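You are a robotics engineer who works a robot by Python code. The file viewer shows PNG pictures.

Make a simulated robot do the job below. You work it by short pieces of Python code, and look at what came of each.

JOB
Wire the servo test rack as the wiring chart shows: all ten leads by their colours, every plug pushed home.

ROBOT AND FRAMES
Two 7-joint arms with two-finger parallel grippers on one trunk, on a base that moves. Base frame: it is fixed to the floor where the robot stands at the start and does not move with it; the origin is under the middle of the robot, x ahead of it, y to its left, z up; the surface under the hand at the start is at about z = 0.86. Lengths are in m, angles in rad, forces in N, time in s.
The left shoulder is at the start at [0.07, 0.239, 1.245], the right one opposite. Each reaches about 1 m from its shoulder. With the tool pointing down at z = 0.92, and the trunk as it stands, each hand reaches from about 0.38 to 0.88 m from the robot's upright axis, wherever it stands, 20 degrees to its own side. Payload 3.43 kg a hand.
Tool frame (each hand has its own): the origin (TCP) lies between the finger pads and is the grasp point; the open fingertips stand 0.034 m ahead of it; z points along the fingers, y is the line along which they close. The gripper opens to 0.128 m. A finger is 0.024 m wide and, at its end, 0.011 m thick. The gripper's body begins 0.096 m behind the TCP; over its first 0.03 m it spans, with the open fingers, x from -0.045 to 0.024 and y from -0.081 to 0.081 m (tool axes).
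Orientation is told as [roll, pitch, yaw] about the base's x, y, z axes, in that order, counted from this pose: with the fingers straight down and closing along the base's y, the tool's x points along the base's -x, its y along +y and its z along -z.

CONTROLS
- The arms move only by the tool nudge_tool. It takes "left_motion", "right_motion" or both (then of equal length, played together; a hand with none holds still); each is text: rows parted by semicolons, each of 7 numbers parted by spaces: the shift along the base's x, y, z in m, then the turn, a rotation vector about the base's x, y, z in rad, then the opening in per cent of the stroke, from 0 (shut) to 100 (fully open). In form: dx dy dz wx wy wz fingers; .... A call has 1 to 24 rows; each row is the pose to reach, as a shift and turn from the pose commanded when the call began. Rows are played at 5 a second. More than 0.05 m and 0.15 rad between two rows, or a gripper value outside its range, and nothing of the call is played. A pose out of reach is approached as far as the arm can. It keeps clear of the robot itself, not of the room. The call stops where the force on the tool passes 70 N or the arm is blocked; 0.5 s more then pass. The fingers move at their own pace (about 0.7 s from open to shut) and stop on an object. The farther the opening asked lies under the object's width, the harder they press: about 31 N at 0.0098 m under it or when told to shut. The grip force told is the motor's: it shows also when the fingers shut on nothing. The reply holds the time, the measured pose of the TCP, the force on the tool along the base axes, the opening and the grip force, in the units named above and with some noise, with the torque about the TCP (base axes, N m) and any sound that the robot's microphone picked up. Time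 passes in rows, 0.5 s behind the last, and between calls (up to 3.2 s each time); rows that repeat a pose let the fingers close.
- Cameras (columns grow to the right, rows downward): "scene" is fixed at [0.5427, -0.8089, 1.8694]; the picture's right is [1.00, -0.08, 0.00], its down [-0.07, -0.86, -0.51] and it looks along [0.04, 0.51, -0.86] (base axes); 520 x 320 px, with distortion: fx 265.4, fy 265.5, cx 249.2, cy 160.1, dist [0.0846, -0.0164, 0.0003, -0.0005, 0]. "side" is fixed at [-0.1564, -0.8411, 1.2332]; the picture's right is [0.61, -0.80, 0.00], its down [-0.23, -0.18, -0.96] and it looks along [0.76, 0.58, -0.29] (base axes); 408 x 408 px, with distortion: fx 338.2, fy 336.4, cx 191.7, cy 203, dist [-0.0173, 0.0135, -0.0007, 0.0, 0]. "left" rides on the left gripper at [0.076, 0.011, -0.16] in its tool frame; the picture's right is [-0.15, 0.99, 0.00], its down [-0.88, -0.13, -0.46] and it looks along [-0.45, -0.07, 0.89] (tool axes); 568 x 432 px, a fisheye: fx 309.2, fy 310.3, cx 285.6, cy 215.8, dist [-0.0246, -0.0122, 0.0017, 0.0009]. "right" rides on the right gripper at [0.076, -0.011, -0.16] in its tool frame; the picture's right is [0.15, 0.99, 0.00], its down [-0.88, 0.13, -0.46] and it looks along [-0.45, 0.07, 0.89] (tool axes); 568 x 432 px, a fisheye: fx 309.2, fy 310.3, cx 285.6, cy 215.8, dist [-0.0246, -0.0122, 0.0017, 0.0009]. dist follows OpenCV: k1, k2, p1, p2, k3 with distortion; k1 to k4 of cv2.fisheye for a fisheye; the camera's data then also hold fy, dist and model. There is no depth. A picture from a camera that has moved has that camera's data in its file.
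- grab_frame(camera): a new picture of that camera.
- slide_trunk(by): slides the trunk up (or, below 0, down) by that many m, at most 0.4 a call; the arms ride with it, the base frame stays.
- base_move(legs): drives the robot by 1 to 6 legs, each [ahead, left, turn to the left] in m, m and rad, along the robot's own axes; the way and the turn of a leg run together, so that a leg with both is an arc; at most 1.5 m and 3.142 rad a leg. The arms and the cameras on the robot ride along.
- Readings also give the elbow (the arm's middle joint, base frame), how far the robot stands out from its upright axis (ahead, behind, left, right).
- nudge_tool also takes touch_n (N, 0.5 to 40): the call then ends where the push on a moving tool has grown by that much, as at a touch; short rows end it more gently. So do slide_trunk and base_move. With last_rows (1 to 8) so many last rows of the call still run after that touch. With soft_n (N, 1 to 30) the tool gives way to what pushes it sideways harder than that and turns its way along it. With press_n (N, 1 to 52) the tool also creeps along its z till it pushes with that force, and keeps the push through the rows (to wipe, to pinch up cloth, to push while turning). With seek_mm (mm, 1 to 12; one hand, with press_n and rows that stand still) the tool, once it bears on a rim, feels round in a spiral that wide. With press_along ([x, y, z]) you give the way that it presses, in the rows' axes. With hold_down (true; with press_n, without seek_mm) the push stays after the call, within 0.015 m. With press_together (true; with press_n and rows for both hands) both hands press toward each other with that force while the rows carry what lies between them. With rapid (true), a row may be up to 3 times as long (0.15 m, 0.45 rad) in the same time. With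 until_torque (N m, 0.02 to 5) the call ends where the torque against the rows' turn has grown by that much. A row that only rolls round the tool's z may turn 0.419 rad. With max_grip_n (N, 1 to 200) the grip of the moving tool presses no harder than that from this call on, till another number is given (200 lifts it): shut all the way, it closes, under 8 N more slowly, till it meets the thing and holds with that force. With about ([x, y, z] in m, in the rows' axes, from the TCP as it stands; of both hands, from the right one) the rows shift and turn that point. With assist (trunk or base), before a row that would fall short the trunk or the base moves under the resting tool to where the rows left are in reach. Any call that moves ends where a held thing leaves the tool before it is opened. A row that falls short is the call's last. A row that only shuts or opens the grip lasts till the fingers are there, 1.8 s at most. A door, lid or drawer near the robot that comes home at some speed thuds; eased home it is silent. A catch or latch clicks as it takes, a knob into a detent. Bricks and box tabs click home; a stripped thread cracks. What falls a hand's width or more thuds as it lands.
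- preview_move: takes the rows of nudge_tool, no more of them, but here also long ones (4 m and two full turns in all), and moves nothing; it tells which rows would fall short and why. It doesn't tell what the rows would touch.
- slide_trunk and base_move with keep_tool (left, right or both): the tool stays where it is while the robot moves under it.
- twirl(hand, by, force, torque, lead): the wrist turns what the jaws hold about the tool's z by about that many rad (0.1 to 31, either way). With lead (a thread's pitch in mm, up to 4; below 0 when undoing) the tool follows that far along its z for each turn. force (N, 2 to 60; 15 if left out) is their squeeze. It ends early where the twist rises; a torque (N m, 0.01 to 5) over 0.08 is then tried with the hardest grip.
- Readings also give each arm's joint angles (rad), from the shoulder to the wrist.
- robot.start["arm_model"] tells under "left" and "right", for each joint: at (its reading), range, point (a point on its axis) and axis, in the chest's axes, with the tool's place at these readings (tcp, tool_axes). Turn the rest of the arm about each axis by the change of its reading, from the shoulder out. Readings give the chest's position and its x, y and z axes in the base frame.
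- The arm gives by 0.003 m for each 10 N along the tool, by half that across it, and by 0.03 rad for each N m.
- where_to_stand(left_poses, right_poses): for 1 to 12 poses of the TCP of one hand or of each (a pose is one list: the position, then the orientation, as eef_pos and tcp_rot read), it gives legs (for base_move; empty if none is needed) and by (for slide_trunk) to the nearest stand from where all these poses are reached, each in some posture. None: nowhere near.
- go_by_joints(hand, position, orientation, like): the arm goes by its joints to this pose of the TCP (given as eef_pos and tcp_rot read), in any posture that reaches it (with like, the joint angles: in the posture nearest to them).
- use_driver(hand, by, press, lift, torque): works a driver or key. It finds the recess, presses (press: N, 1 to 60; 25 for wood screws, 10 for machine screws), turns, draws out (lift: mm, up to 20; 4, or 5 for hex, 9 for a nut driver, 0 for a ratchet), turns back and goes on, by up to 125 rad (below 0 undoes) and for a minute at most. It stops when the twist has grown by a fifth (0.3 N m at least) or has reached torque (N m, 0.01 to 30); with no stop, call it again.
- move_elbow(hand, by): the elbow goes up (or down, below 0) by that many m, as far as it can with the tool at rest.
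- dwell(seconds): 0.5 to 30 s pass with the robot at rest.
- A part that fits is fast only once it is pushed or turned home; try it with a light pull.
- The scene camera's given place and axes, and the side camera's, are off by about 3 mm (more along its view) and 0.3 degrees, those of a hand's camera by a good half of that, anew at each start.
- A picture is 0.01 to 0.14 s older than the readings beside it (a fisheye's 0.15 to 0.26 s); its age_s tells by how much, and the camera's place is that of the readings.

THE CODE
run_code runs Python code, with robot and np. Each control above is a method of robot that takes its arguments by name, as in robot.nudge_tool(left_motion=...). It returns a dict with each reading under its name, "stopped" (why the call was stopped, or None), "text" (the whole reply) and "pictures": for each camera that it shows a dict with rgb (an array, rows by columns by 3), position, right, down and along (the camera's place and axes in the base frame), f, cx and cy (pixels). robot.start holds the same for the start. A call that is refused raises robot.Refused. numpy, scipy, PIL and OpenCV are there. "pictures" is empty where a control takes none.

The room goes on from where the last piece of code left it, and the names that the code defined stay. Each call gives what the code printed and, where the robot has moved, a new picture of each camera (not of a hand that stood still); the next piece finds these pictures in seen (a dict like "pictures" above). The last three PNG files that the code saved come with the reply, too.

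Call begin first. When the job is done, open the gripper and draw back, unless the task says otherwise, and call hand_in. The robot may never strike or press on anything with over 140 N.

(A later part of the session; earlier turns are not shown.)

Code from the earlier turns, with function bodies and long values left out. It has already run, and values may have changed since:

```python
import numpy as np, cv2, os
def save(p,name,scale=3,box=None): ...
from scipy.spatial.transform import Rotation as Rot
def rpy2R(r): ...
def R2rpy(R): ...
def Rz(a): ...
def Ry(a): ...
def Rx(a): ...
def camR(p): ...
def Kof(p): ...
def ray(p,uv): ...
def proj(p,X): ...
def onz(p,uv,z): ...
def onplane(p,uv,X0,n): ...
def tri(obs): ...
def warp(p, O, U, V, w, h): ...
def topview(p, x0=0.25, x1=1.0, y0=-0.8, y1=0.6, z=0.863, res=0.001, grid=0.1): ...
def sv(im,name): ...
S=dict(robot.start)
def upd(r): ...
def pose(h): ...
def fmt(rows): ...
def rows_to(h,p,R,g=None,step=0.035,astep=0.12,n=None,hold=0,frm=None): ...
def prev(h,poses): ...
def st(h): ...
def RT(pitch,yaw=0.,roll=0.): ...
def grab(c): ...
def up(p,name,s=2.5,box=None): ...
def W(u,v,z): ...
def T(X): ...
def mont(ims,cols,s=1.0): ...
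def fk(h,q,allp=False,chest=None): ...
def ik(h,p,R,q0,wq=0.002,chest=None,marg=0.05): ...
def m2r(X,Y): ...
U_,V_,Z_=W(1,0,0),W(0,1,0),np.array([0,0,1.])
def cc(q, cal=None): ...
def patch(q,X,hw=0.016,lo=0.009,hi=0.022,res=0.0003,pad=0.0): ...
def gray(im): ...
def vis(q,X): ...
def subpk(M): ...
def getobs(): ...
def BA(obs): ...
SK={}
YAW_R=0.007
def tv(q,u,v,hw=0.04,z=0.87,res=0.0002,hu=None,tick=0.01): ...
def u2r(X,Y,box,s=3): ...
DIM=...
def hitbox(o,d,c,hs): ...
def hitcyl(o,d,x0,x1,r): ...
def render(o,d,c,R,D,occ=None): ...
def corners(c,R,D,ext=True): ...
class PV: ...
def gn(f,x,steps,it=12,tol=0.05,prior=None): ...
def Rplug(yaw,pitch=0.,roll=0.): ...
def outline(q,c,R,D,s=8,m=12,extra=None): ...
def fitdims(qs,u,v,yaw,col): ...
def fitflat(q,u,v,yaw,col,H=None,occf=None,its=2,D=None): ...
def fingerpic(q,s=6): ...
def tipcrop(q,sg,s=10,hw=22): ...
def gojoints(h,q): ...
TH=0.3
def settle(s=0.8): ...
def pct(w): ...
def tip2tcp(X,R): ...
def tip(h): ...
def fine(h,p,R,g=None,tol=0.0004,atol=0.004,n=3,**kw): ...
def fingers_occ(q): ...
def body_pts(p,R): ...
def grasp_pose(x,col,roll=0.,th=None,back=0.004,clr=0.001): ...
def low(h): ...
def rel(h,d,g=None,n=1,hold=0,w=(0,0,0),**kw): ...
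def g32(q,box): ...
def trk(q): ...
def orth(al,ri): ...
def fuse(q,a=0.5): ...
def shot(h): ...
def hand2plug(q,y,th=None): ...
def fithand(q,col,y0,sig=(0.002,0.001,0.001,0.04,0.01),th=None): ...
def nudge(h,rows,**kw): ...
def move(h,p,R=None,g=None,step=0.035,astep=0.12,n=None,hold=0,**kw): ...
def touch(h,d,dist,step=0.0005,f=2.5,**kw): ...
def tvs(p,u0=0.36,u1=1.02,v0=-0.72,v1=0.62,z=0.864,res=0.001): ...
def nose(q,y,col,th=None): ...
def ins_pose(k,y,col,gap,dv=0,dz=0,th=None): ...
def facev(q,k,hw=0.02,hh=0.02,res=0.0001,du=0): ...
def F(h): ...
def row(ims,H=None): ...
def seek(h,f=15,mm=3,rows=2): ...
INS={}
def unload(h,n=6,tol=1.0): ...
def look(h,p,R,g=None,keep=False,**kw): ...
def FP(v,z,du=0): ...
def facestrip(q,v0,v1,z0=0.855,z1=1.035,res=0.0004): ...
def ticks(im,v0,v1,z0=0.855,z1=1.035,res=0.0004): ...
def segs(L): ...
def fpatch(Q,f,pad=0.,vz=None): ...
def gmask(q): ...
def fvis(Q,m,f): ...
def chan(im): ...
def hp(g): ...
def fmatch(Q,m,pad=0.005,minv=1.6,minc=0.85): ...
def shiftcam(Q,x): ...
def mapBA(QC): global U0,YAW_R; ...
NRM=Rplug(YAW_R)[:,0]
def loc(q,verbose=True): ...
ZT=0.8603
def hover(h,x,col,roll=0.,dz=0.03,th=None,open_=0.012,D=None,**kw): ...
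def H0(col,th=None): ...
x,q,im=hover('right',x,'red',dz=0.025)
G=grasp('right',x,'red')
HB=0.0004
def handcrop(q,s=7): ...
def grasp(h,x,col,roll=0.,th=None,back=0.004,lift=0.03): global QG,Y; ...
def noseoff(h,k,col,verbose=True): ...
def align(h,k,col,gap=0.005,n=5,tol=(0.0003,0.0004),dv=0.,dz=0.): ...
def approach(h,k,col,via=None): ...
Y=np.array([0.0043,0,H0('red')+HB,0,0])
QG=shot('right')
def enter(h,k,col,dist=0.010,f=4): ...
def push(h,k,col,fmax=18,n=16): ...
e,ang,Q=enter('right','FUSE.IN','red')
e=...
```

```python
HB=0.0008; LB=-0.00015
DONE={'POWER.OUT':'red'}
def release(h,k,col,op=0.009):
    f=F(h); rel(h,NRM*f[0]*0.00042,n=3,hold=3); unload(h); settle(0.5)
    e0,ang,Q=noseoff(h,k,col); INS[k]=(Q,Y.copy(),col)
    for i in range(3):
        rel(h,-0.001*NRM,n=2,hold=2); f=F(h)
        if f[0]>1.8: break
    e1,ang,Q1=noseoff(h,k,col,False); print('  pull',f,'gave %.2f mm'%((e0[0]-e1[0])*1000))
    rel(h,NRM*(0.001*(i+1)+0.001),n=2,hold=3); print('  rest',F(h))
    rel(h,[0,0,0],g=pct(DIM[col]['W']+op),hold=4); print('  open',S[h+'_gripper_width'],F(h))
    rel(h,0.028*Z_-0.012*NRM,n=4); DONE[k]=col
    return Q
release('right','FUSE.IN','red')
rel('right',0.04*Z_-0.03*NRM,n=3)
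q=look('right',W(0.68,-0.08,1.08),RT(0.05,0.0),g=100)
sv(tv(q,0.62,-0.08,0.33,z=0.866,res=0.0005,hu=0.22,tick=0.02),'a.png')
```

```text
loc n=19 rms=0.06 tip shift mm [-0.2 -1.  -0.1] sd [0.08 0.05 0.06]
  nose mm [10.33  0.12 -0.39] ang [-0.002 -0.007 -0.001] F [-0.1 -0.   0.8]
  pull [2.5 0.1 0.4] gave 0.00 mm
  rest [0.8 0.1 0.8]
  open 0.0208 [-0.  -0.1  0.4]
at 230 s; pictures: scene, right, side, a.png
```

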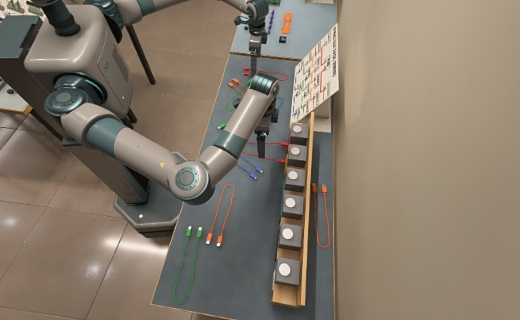

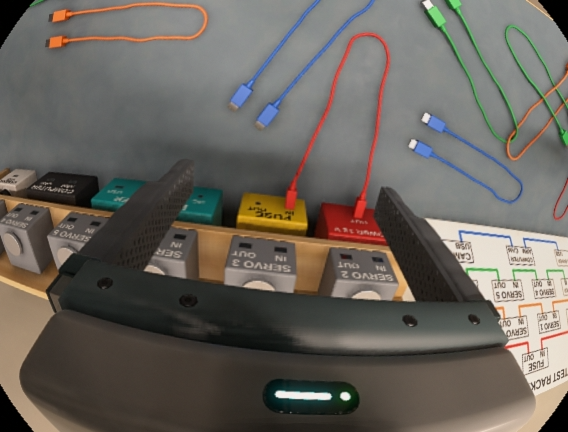

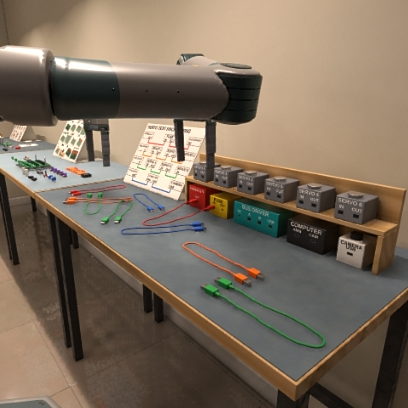

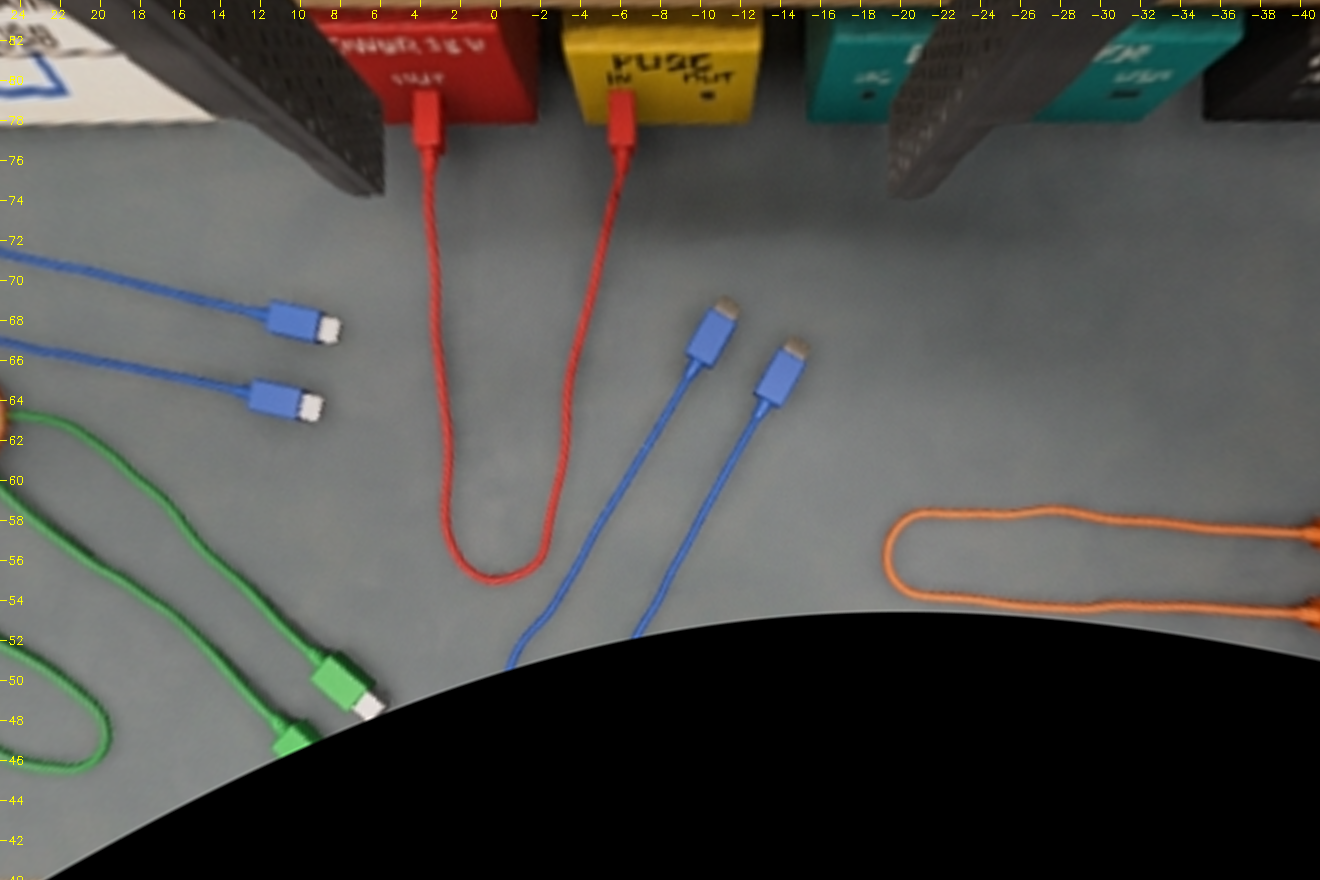

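```python
def pick(h,x,col,roll=0.,th=None,**kw):
    x,q,im=hover(h,x,col,roll,dz=0.06,th=th,**kw)
    x,q,im=hover(h,x,col,roll,dz=0.022,th=th,**kw)
    g=grasp(h,x,col,roll,th); Y[1]=LB
    return row([im,g])
sv(pick('right',[0.652,-0.139,-0.53],'blue'),'a.png')
```

```text
plug [ 0.6516 -0.1384 -0.5253] rms 2.3 shift [-0.0004  0.0006  0.0047]
plug [ 0.6522 -0.138  -0.5297] rms 2.5 shift [ 0.0006  0.0004 -0.0044]
touch: True low 0.8601
width 0.0148 F [-0.1 -0.  -0.3] low 0.8596
on table [ 0.0049  0.0005  0.0005 -0.      0.0054] rms 3.5
at 242 s; pictures: scene, right, side, a.png
```

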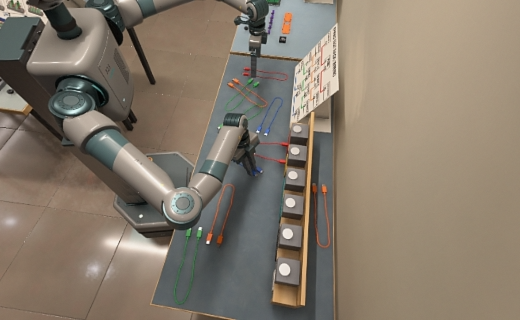

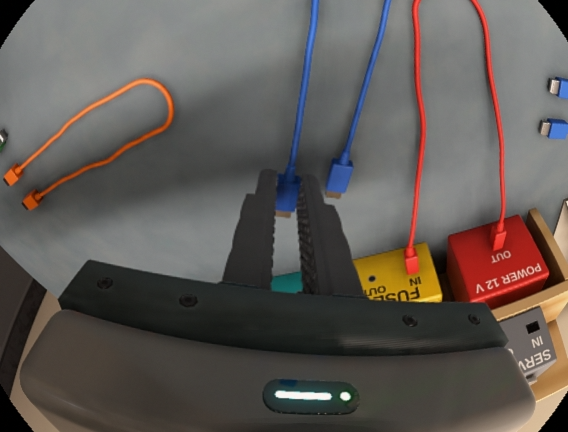

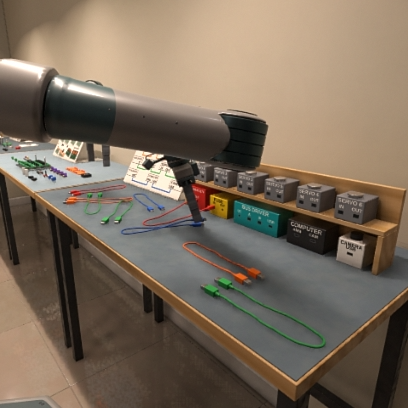

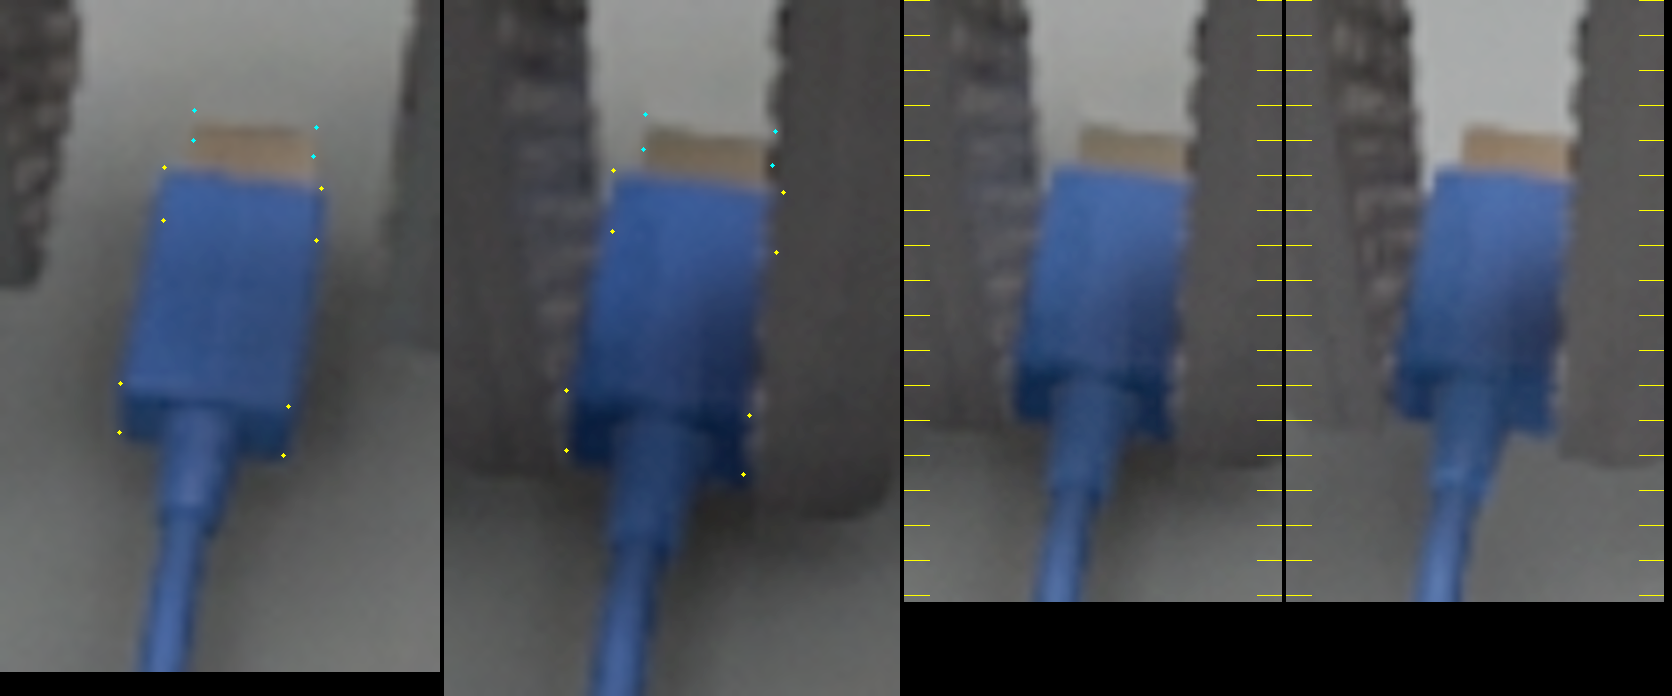

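```python
def insert(h,k,col,do_release=True,**kw):
    e,Q=align(h,k,col,**kw); ims=[handcrop(QG),handcrop(Q)]
    e,ang,Q1=enter(h,k,col); ims.append(handcrop(Q1))
    if e[0]>0.003:
        hd=push(h,k,col); e,ang,Q2=noseoff(h,k,col); ims.append(handcrop(Q2))
        if hd and do_release: release(h,k,col)
        elif not hd: print('NO SNAP')
    else: print('NOT ENTERED')
    return row(ims)
move('right',W(0.66,-0.25,0.98),RT(TH,-0.5),step=0.015)
move('right',W(0.68,-0.48,0.97),RT(TH,-0.2),step=0.015)
approach('right','CAM.USB','blue'); st('right')
sv(insert('right','CAM.USB','blue'),'a.png')
```

```text
right pos [0.5831, -0.6868, 0.9198] rot [0.0, -0.301, -0.245] F [0.9, 0.7, 0.0] T [0.01, -0.01, 0.0] w 0.0148 gf 30.9 q [1.19, 1.374, -1.375, 1.426, 1.426, -1.093, 0.328] elb [0.179, -0.651, 1.2154]
loc n=20 rms=0.09 tip shift mm [-0.7 -0.2  1. ] sd [0.27 0.12 0.24]
  nose mm [-13.07   0.24  -0.72] ang [ 0.001 -0.    -0.001] F [-0.  -0.3  0.1]
loc n=21 rms=0.10 tip shift mm [-0.8  0.7  0.8] sd [0.22 0.11 0.2 ]
  nose mm [-4.94 -0.49  0.81] ang [ 0.001 -0.    -0.001] F [-0.3 -0.2 -0.1]
loc n=21 rms=0.10 tip shift mm [-0.1 -0.3 -0.6] sd [0.22 0.11 0.2 ]
  nose mm [-4.93 -0.31 -0.38] ang [ 0.001 -0.    -0.001] F [ 0.2  0.1 -0.1]
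loc n=21 rms=0.10 tip shift mm [-0.9 -0.6  0.6] sd [0.22 0.11 0.2 ]
  nose mm [-4.88  0.64  0.05] ang [ 0.001 -0.001 -0.001] F [0.2 0.  0. ]
loc n=21 rms=0.10 tip shift mm [-0.9 -0.6  0.5] sd [0.22 0.11 0.2 ]
  nose mm [-4.91  0.63 -0.01] ang [ 0.001 -0.    -0.001] F [-0.2  0.2 -0.3]
not converged
enter stopped: False None
loc n=16 rms=0.09 tip shift mm [-0.7 -0.3  0.5] sd [0.24 0.13 0.22]
  nose mm [ 3.6  -0.16 -0.74] ang [ 0.001  0.004 -0.001] F [-3.4  0.2 -1.9]
  push 0 [ 5.7 -0.5 -0.8] [-6.1  0.2 -0.9]
  push 1 [ 4.5  0.  -0.7] [-6.9  1.7 -1.2]
  push 2 [ 6.1 -0.8 -1.1] [-9.3  2.  -0.4]
  push 3 [ 6.5 -0.9 -1. ] [-10.6   2.3  -0. ]
>> heard: snap
  push 4 [ 9.5 -0.2 -0.9] [-8.6  1.3 -0.5]
  push 5 [12.2  0.8 -1.2] [-9.2  1.4  0.1]
  push 6 [12.3  0.8 -1.1] [-12.4   1.6   0.3]
  push 7 [12.2  0.8 -1.2] [-15.7   3.4   0.2]
loc n=15 rms=0.10 tip shift mm [-1.1  0.   0.7] sd [0.23 0.14 0.24]
  nose mm [10.53  0.01 -0.86] ang [0.003 0.019 0.002] F [-15.7   3.4   0.2]
loc n=15 rms=0.10 tip shift mm [-1.4 -0.2  0.7] sd [0.24 0.14 0.24]
  nose mm [10.51  0.01 -0.7 ] ang [ 0.001  0.003 -0.   ] F [-0.3 -0.5 -2.3]
  pull [ 4.9 -0.1 -2.9] gave 0.00 mm
  rest [-1.4  0.6 -3. ]
  open 0.0236 [-0.7 -0.1 -0.6]
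at 281 s; pictures: scene, right, side, a.png
```

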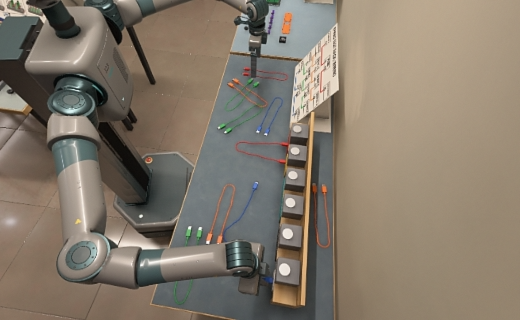

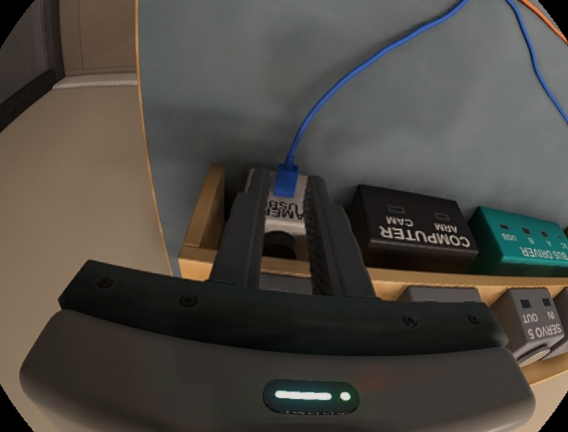

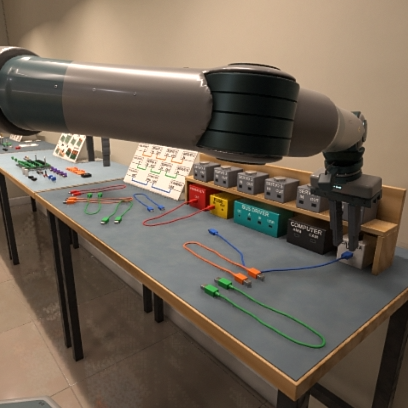

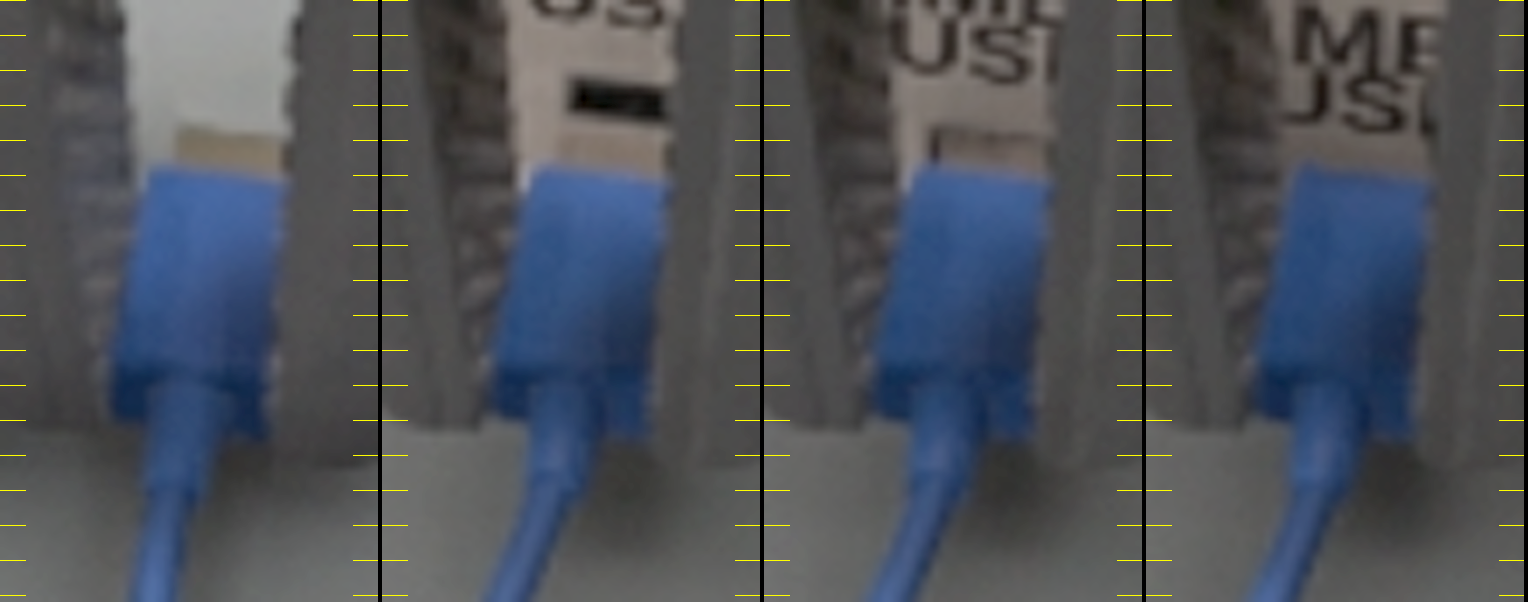

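```python
DIM['blue']['H']=0.009
def over(h,u,v,z=1.06,hw=0.28,hu=0.19,name='a.png',pitch=0.0,yaw=0.,cu=None,**kw):
    q=look(h,W(u,v,z),RT(pitch,yaw),g=100,**kw)
    sv(tv(q,cu or u-0.04,v,hw,z=0.866,res=0.0005,hu=hu,tick=0.02),name); return q
rel('right',0.05*Z_-0.04*NRM,n=3)
q=over('right',0.66,-0.32)
```

```text
at 286 s; pictures: scene, right, side, a.png
```

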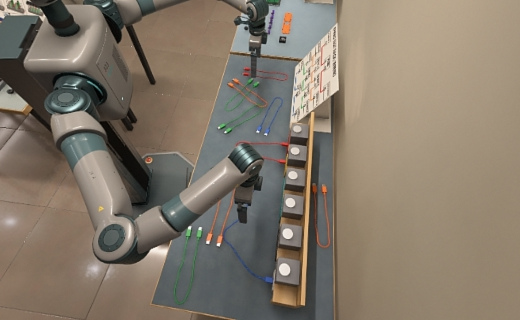

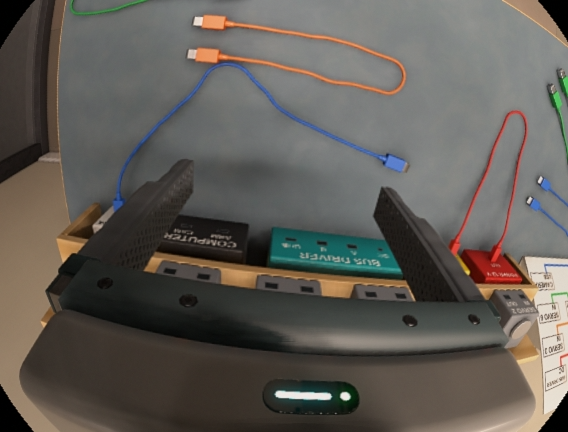

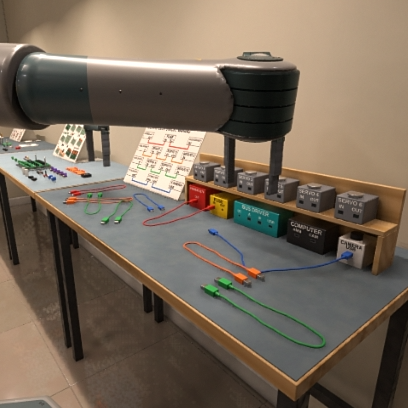

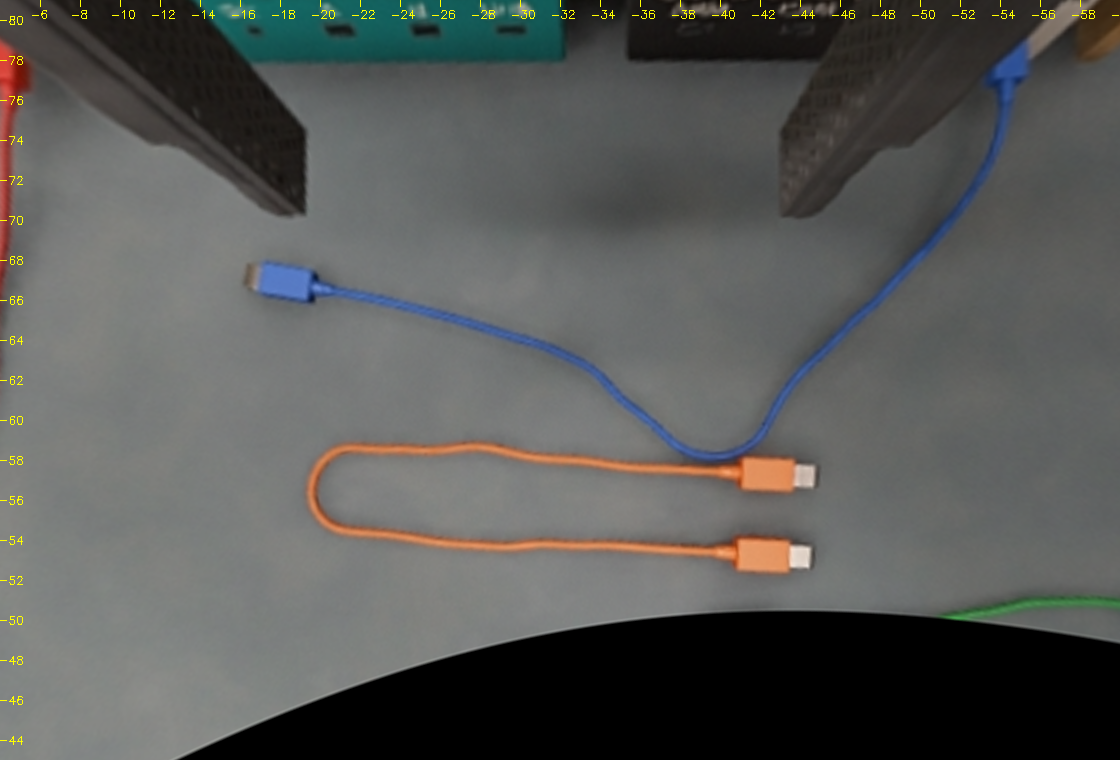

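```python
move('right',W(0.665,-0.2,1.0),RT(TH,1.42),g=pct(0.027))
im=pick('right',[0.669,-0.183,1.42],'blue')
move('right',W(0.68,-0.25,1.03),RT(TH,1.0),step=0.015)
move('right',W(0.72,-0.43,1.06),RT(TH,0.1),step=0.015)
approach('right','COMP.CAM','blue'); settle(); q=shot('right')
sv(row([im,handcrop(q)]),'a.png')
```

```text
plug [ 0.6695 -0.1805  1.3949] rms 2.9 shift [ 0.0005  0.0025 -0.0251]
plug [ 0.6686 -0.1812  1.3893] rms 3.3 shift [-0.0009 -0.0007 -0.0056]
touch: True low 0.8602
width 0.0145 F [-0.3 -0.2  0.7] low 0.8603
on table [ 0.0048 -0.0005  0.001  -0.      0.0033] rms 4.9
at 311 s; pictures: scene, right, side, a.png
```

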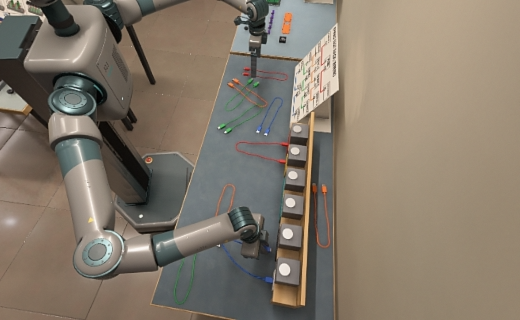

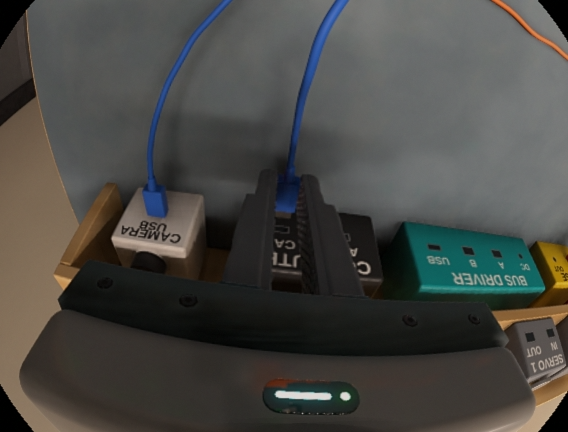

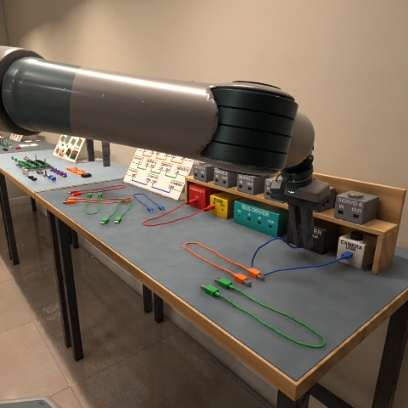

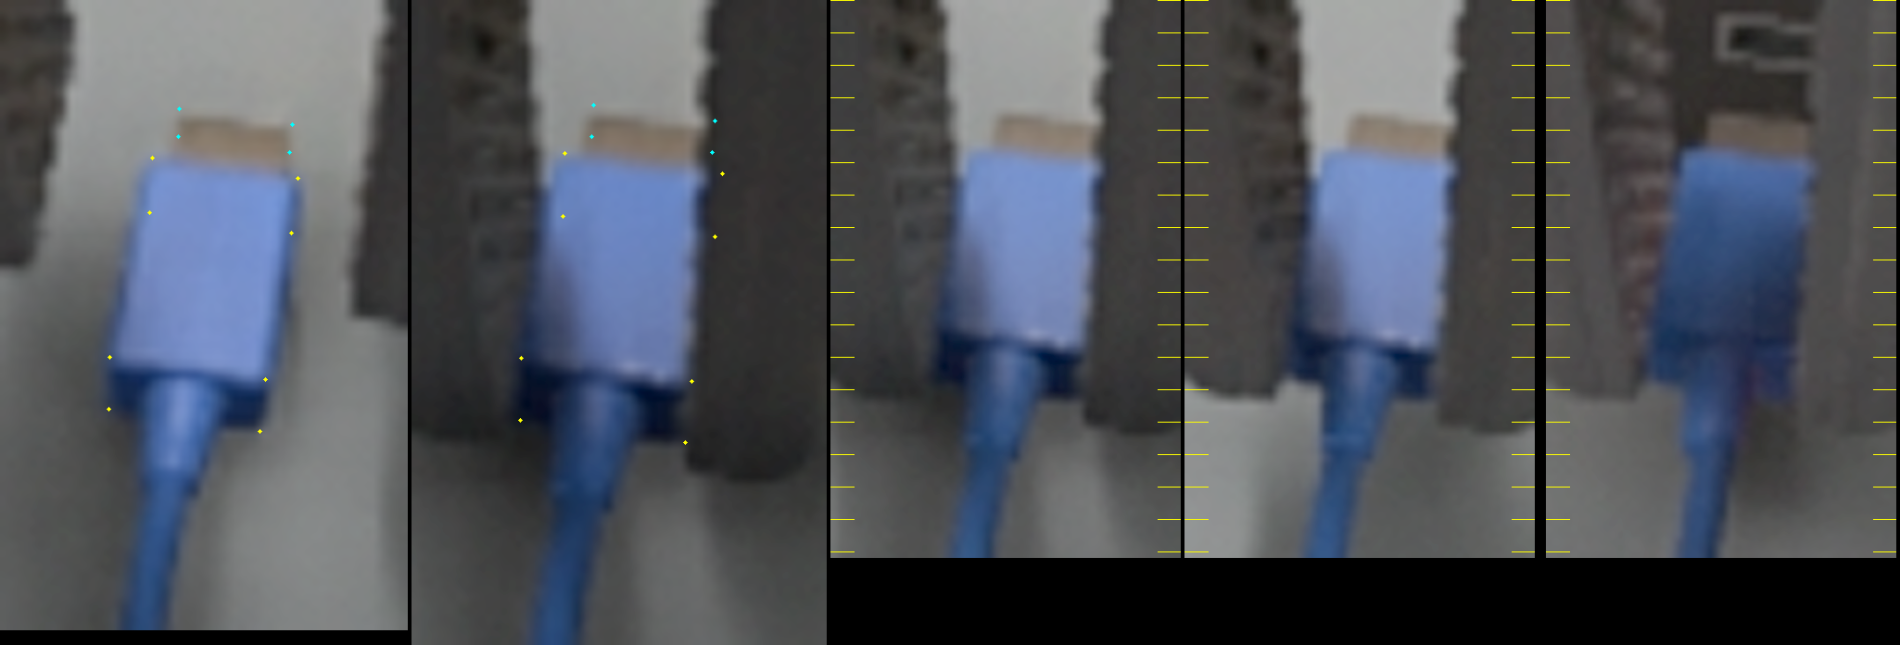

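```python
sv(insert('right','COMP.CAM','blue',tol=(0.0004,0.0004)),'b.png')
if 'COMP.CAM' in DONE:
    rel('right',0.05*Z_-0.04*NRM,n=3)
    q=over('right',0.62,-0.38,z=1.08)
```

```text
loc n=22 rms=0.09 tip shift mm [-1.4 -0.6  0.3] sd [0.1  0.08 0.1 ]
  nose mm [-12.45  -0.54   0.11] ang [ 0.    -0.    -0.002] F [0.3 0.1 0.2]
loc n=21 rms=0.09 tip shift mm [-0.7 -0.7  0. ] sd [0.1  0.08 0.09]
  nose mm [-4.79 -0.06 -0.17] ang [-0.    -0.    -0.003] F [0.2 0.  0. ]
enter stopped: True None
loc n=19 rms=0.10 tip shift mm [-0.4  0.4  0. ] sd [0.1  0.08 0.09]
  nose mm [0.31 0.27 0.19] ang [-0.    -0.001 -0.003] F [ 0.1 -0.6  0.9]
NOT ENTERED
at 317 s; pictures: scene, right, side, b.png
```

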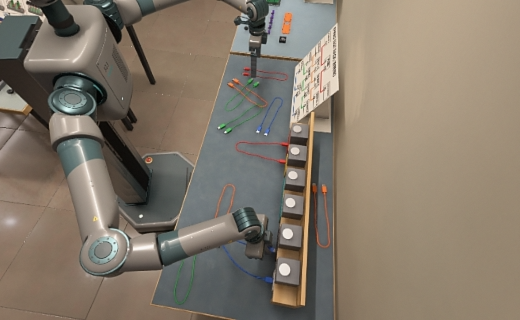

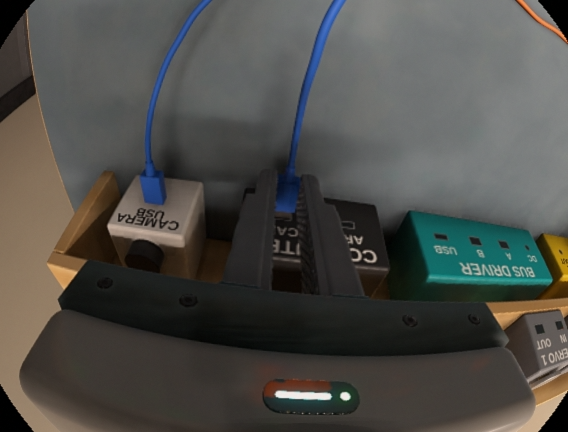

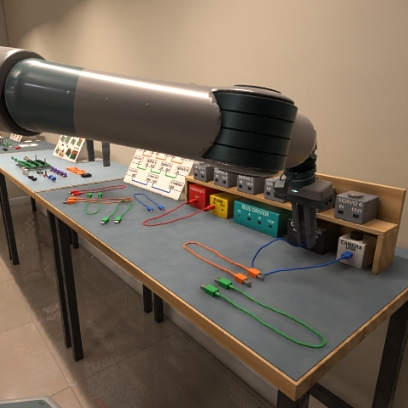

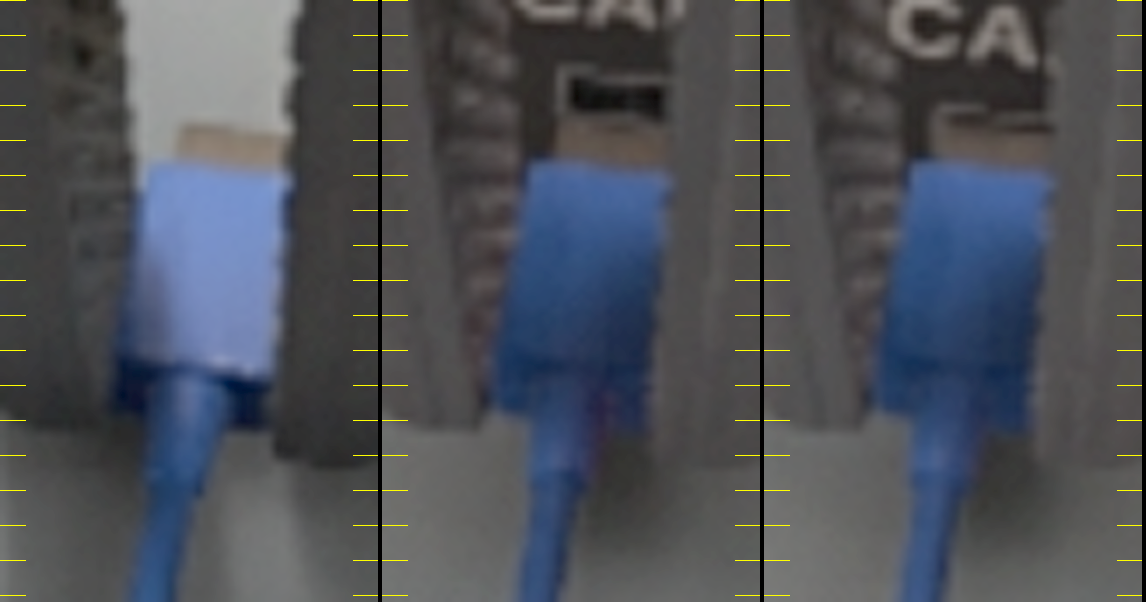

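```python
for i in range(4):
    rel('right',0.001*NRM,n=2,hold=3); e,ang,Q=noseoff('right','COMP.CAM','blue')
    if F('right')[0]<-6: break
sv(row([handcrop(QG),handcrop(Q),facev(Q,'COMP.CAM',0.02,0.03)]),'a.png')
```

```text
loc n=19 rms=0.09 tip shift mm [-0.4  0.4  0. ] sd [0.1  0.08 0.09]
  nose mm [0.32 0.27 0.18] ang [ 0.    -0.001 -0.002] F [-0.1 -0.3  1. ]
loc n=19 rms=0.09 tip shift mm [-1.6 -0.3  0.5] sd [0.1  0.08 0.09]
  nose mm [0.94 0.42 0.19] ang [-0.    -0.001 -0.003] F [-0.9 -0.3  1.5]
loc n=19 rms=0.09 tip shift mm [-0.9  0.7  0.4] sd [0.1  0.08 0.09]
  nose mm [2.26 0.39 0.18] ang [ 0.     0.001 -0.001] F [-3.   0.8  1.5]
loc n=19 rms=0.09 tip shift mm [-0.7  0.3  0.3] sd [0.1  0.08 0.09]
  nose mm [2.29 0.39 0.17] ang [-0.001  0.001 -0.002] F [-2.8 -0.2  1.2]
at 321 s; pictures: scene, side, a.png
```

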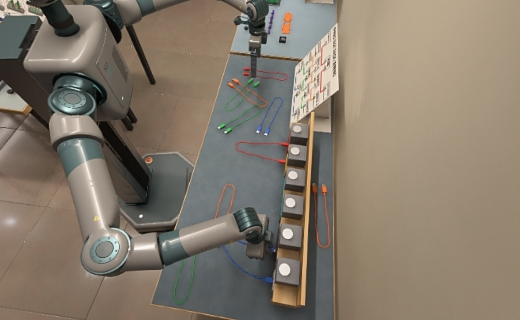

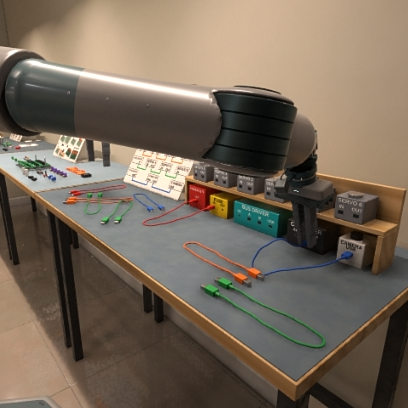

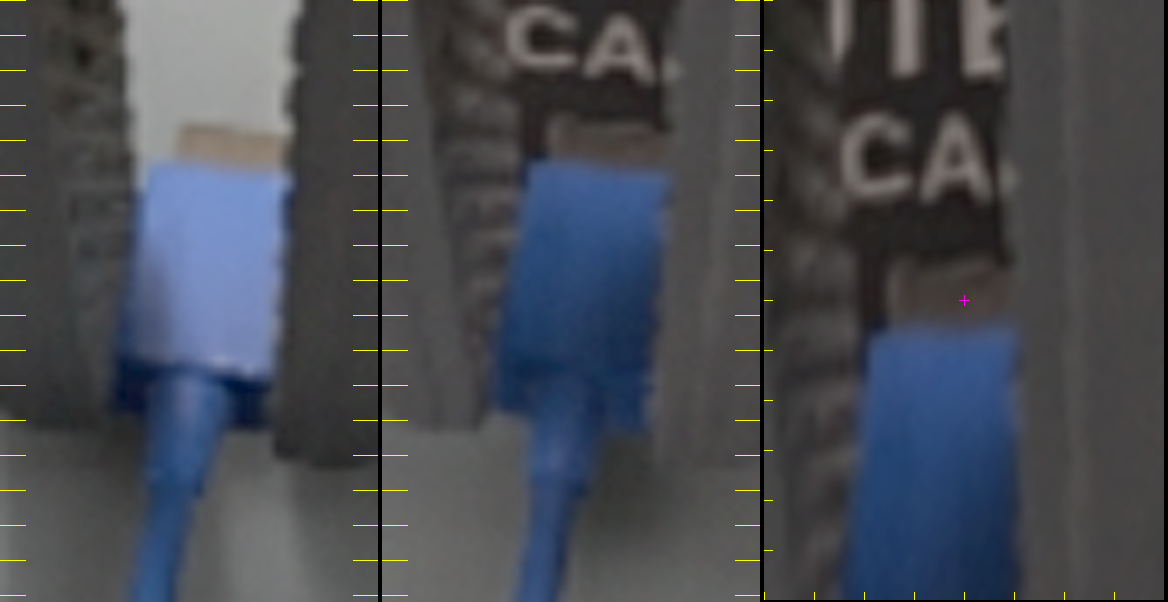

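```python
rel('right',0.0003*Z_,hold=1)
hd=push('right','COMP.CAM','blue'); e,ang,Q2=noseoff('right','COMP.CAM','blue'); sv(row([handcrop(QG),handcrop(Q2)]),'b.png')
if hd:
    release('right','COMP.CAM','blue')
    rel('right',0.05*Z_-0.04*NRM,n=3)
    q=over('right',0.62,-0.38,z=1.08)
```

```text
push 0 [ 3.7 -0.2 -0.8] [-5.8 -0.4  1.7]
  push 1 [4.3 0.9 0.4] [-6.9 -0.1  1.9]
  push 2 [ 6.1  0.7 -0.7] [-8.9 -1.   1.9]
  push 3 [ 7.6  1.6 -0.7] [-8.  -0.6  2. ]
>> heard: snap
  push 4 [ 8.7  0.3 -1. ] [-7.8  0.   1.8]
  push 5 [11.2  0.7  0.4] [-9.7  0.2  2. ]
  push 6 [11.1  0.8  0.3] [-13.   -0.    2.6]
  push 7 [11.1  0.7  0.2] [-17.1   0.    2.6]
loc n=18 rms=0.09 tip shift mm [-1.6  0.1  0.3] sd [0.09 0.07 0.09]
  nose mm [9.37 0.25 0.09] ang [-0.002  0.019 -0.002] F [-17.1   0.    2.6]
loc n=18 rms=0.09 tip shift mm [-1.4 -0.7  0.2] sd [0.09 0.08 0.09]
  nose mm [9.29 0.3  0.2 ] ang [-0.     0.001 -0.002] F [-0.4 -0.4 -1. ]
  pull [ 2.3 -0.6 -1.6] gave -0.02 mm
  rest [-2.   0.  -0.5]
  open 0.0241 [-0.5  0.1 -0. ]
at 341 s; pictures: scene, right, side, b.png, a.png
```

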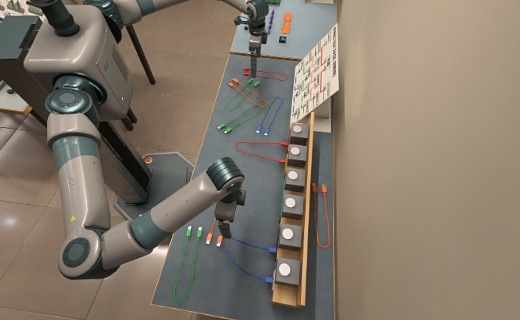

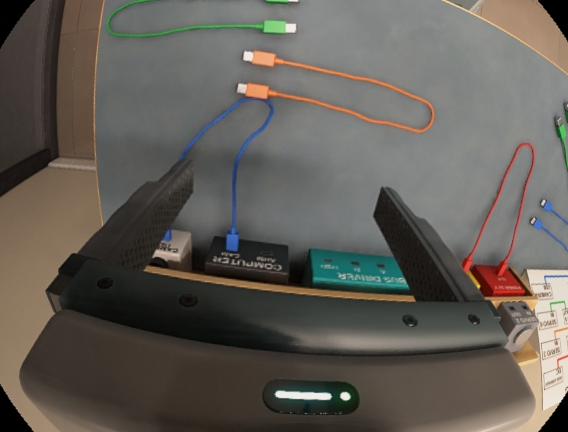

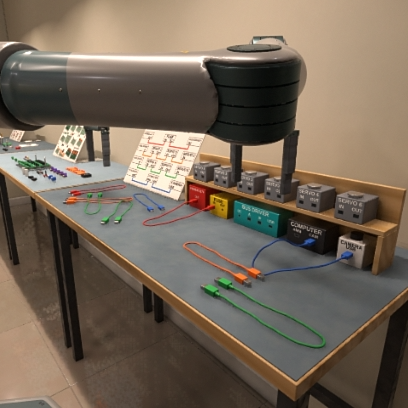

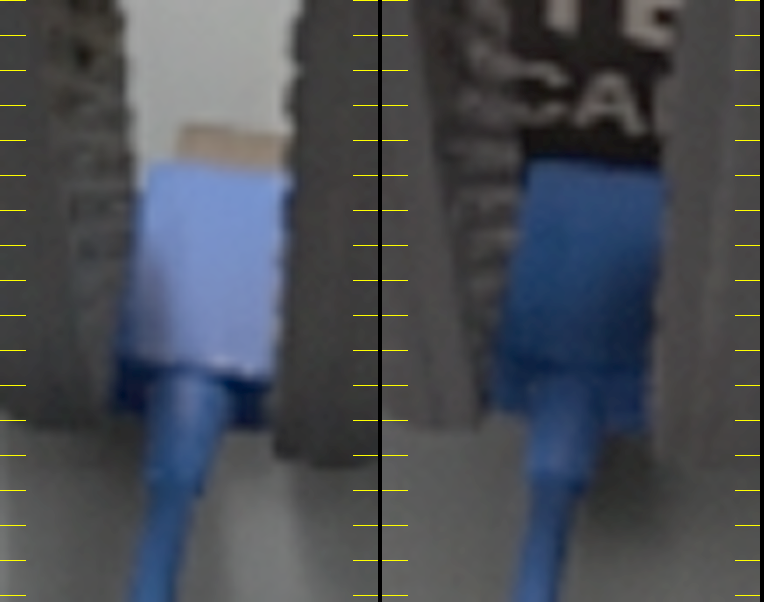

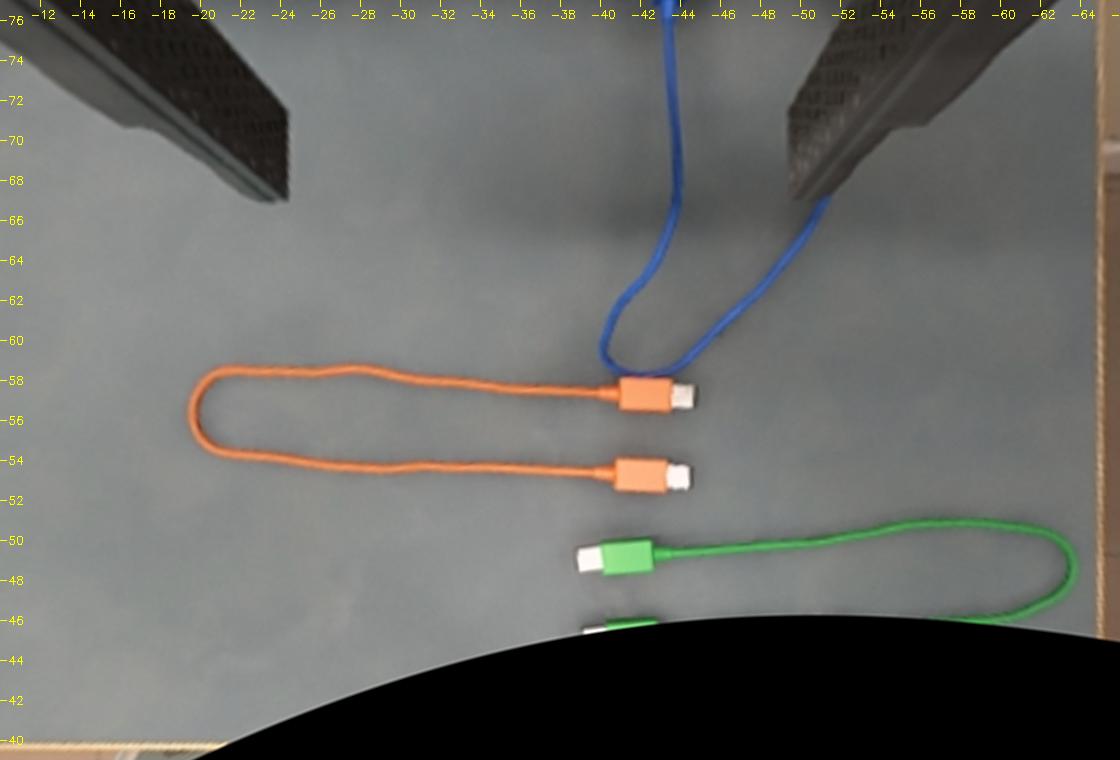

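```python
move('left',W(0.50,0.50,1.15),RT(0.0)); move('left',W(0.36,0.62,1.25),RT(0.0,0.3)); st('left')
q=over('right',0.66,0.08,z=1.08,yaw=-0.3,hw=0.3)
p,R=grasp_pose([0.64,0.115,-1.8],'blue'); print(prev('right',[(p+[0,0,0.1],RT(0.2,-1.0)),(p+[0,0,0.06],R),(p,R),(p+[0,0,0.25],R),(W(0.6,0.1,1.42),RT(0.5,-1.2)),(W(0.6,-0.2,1.42),RT(0.5,0))]))
```

```text
left pos [0.4988, 0.5153, 1.2505] rot [-0.001, 0.002, 0.057] F [-0.3, 0.5, 0.0] T [-0.01, -0.01, -0.01] w 0.1279 gf 0.0 q [2.063, 1.248, -1.56, 1.705, -1.335, 2.016, -2.573] elb [0.2181, 0.6349, 1.3364]
every row is in reach
at 351 s; pictures: scene, right, left, side, a.png
```

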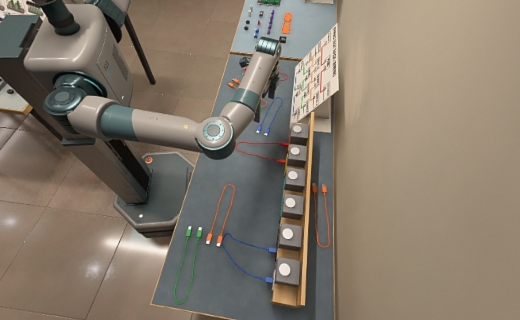

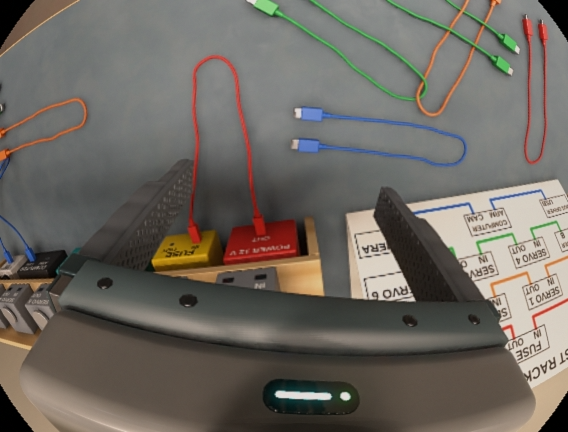

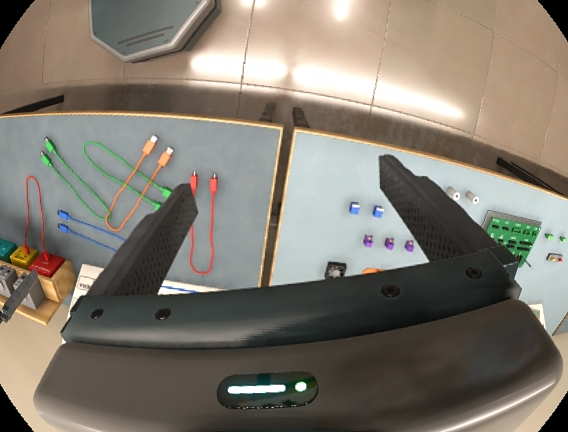

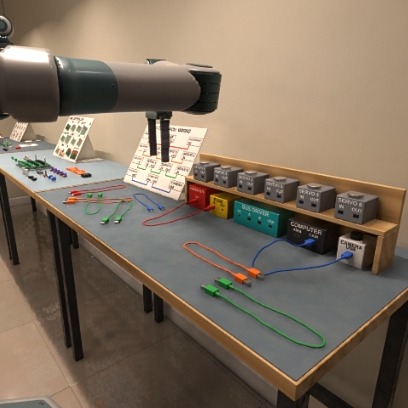

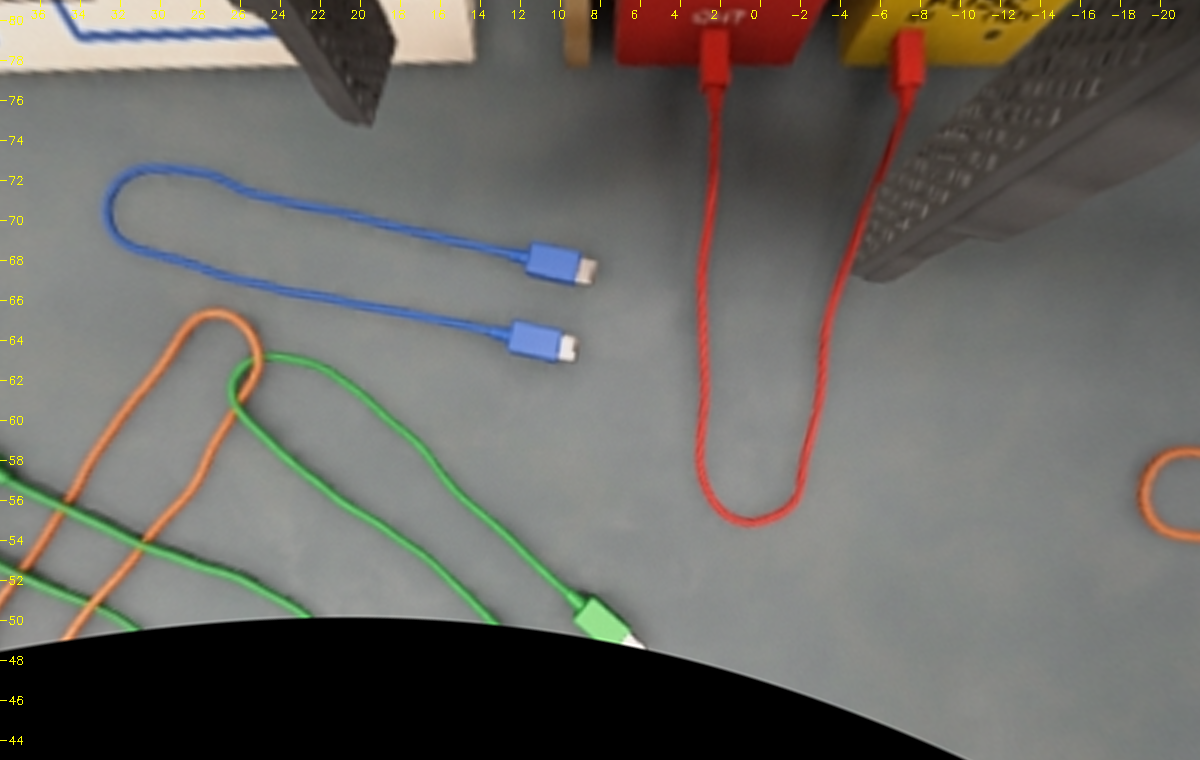

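```python
move('right',W(0.64,0.12,1.02),RT(TH,-1.75),g=pct(0.027))
im=pick('right',[0.639,0.112,-1.75],'blue'); st('right'); sv(im,'b.png')
move('right',W(0.645,0.12,1.15),RT(TH,-1.7),step=0.012)
move('right',W(0.645,0.11,1.30),RT(0.5,-1.6),step=0.008,hold=2); settle(1.0); st('right')
sd=grab('side'); save(sd,'a.png',4,(60,0,300,260))
```

```text
plug [ 0.6397  0.1135 -1.7963] rms 2.0 shift [ 0.0007  0.0015 -0.0463]
plug [ 0.6402  0.1133 -1.7974] rms 1.9 shift [ 0.0006 -0.0003 -0.0011]
touch: True low 0.8598
width 0.015 F [-0.3 -0.1  0.1] low 0.8599
on table [ 0.0046  0.0001  0.001  -0.      0.0082] rms 3.1
right pos [0.6546, -0.0324, 0.9263] rot [0.001, -0.305, -2.043] F [0.3, 0.0, 0.3] T [0.01, 0.01, -0.01] w 0.015 gf 30.9 q [1.78, -0.044, -2.313, 1.168, 2.091, -1.309, 3.025] elb [0.4891, -0.2003, 1.3186]
right pos [0.6536, -0.0467, 1.3001] rot [0.0, -0.495, -1.843] F [0.9, 0.5, -0.2] T [0.01, 0.0, 0.0] w 0.015 gf 30.9 q [2.206, -0.115, -2.171, 0.86, 2.201, -1.983, 2.56] elb [0.4221, -0.1645, 1.4871]
at 377 s; pictures: scene, right, side, b.png, a.png
```

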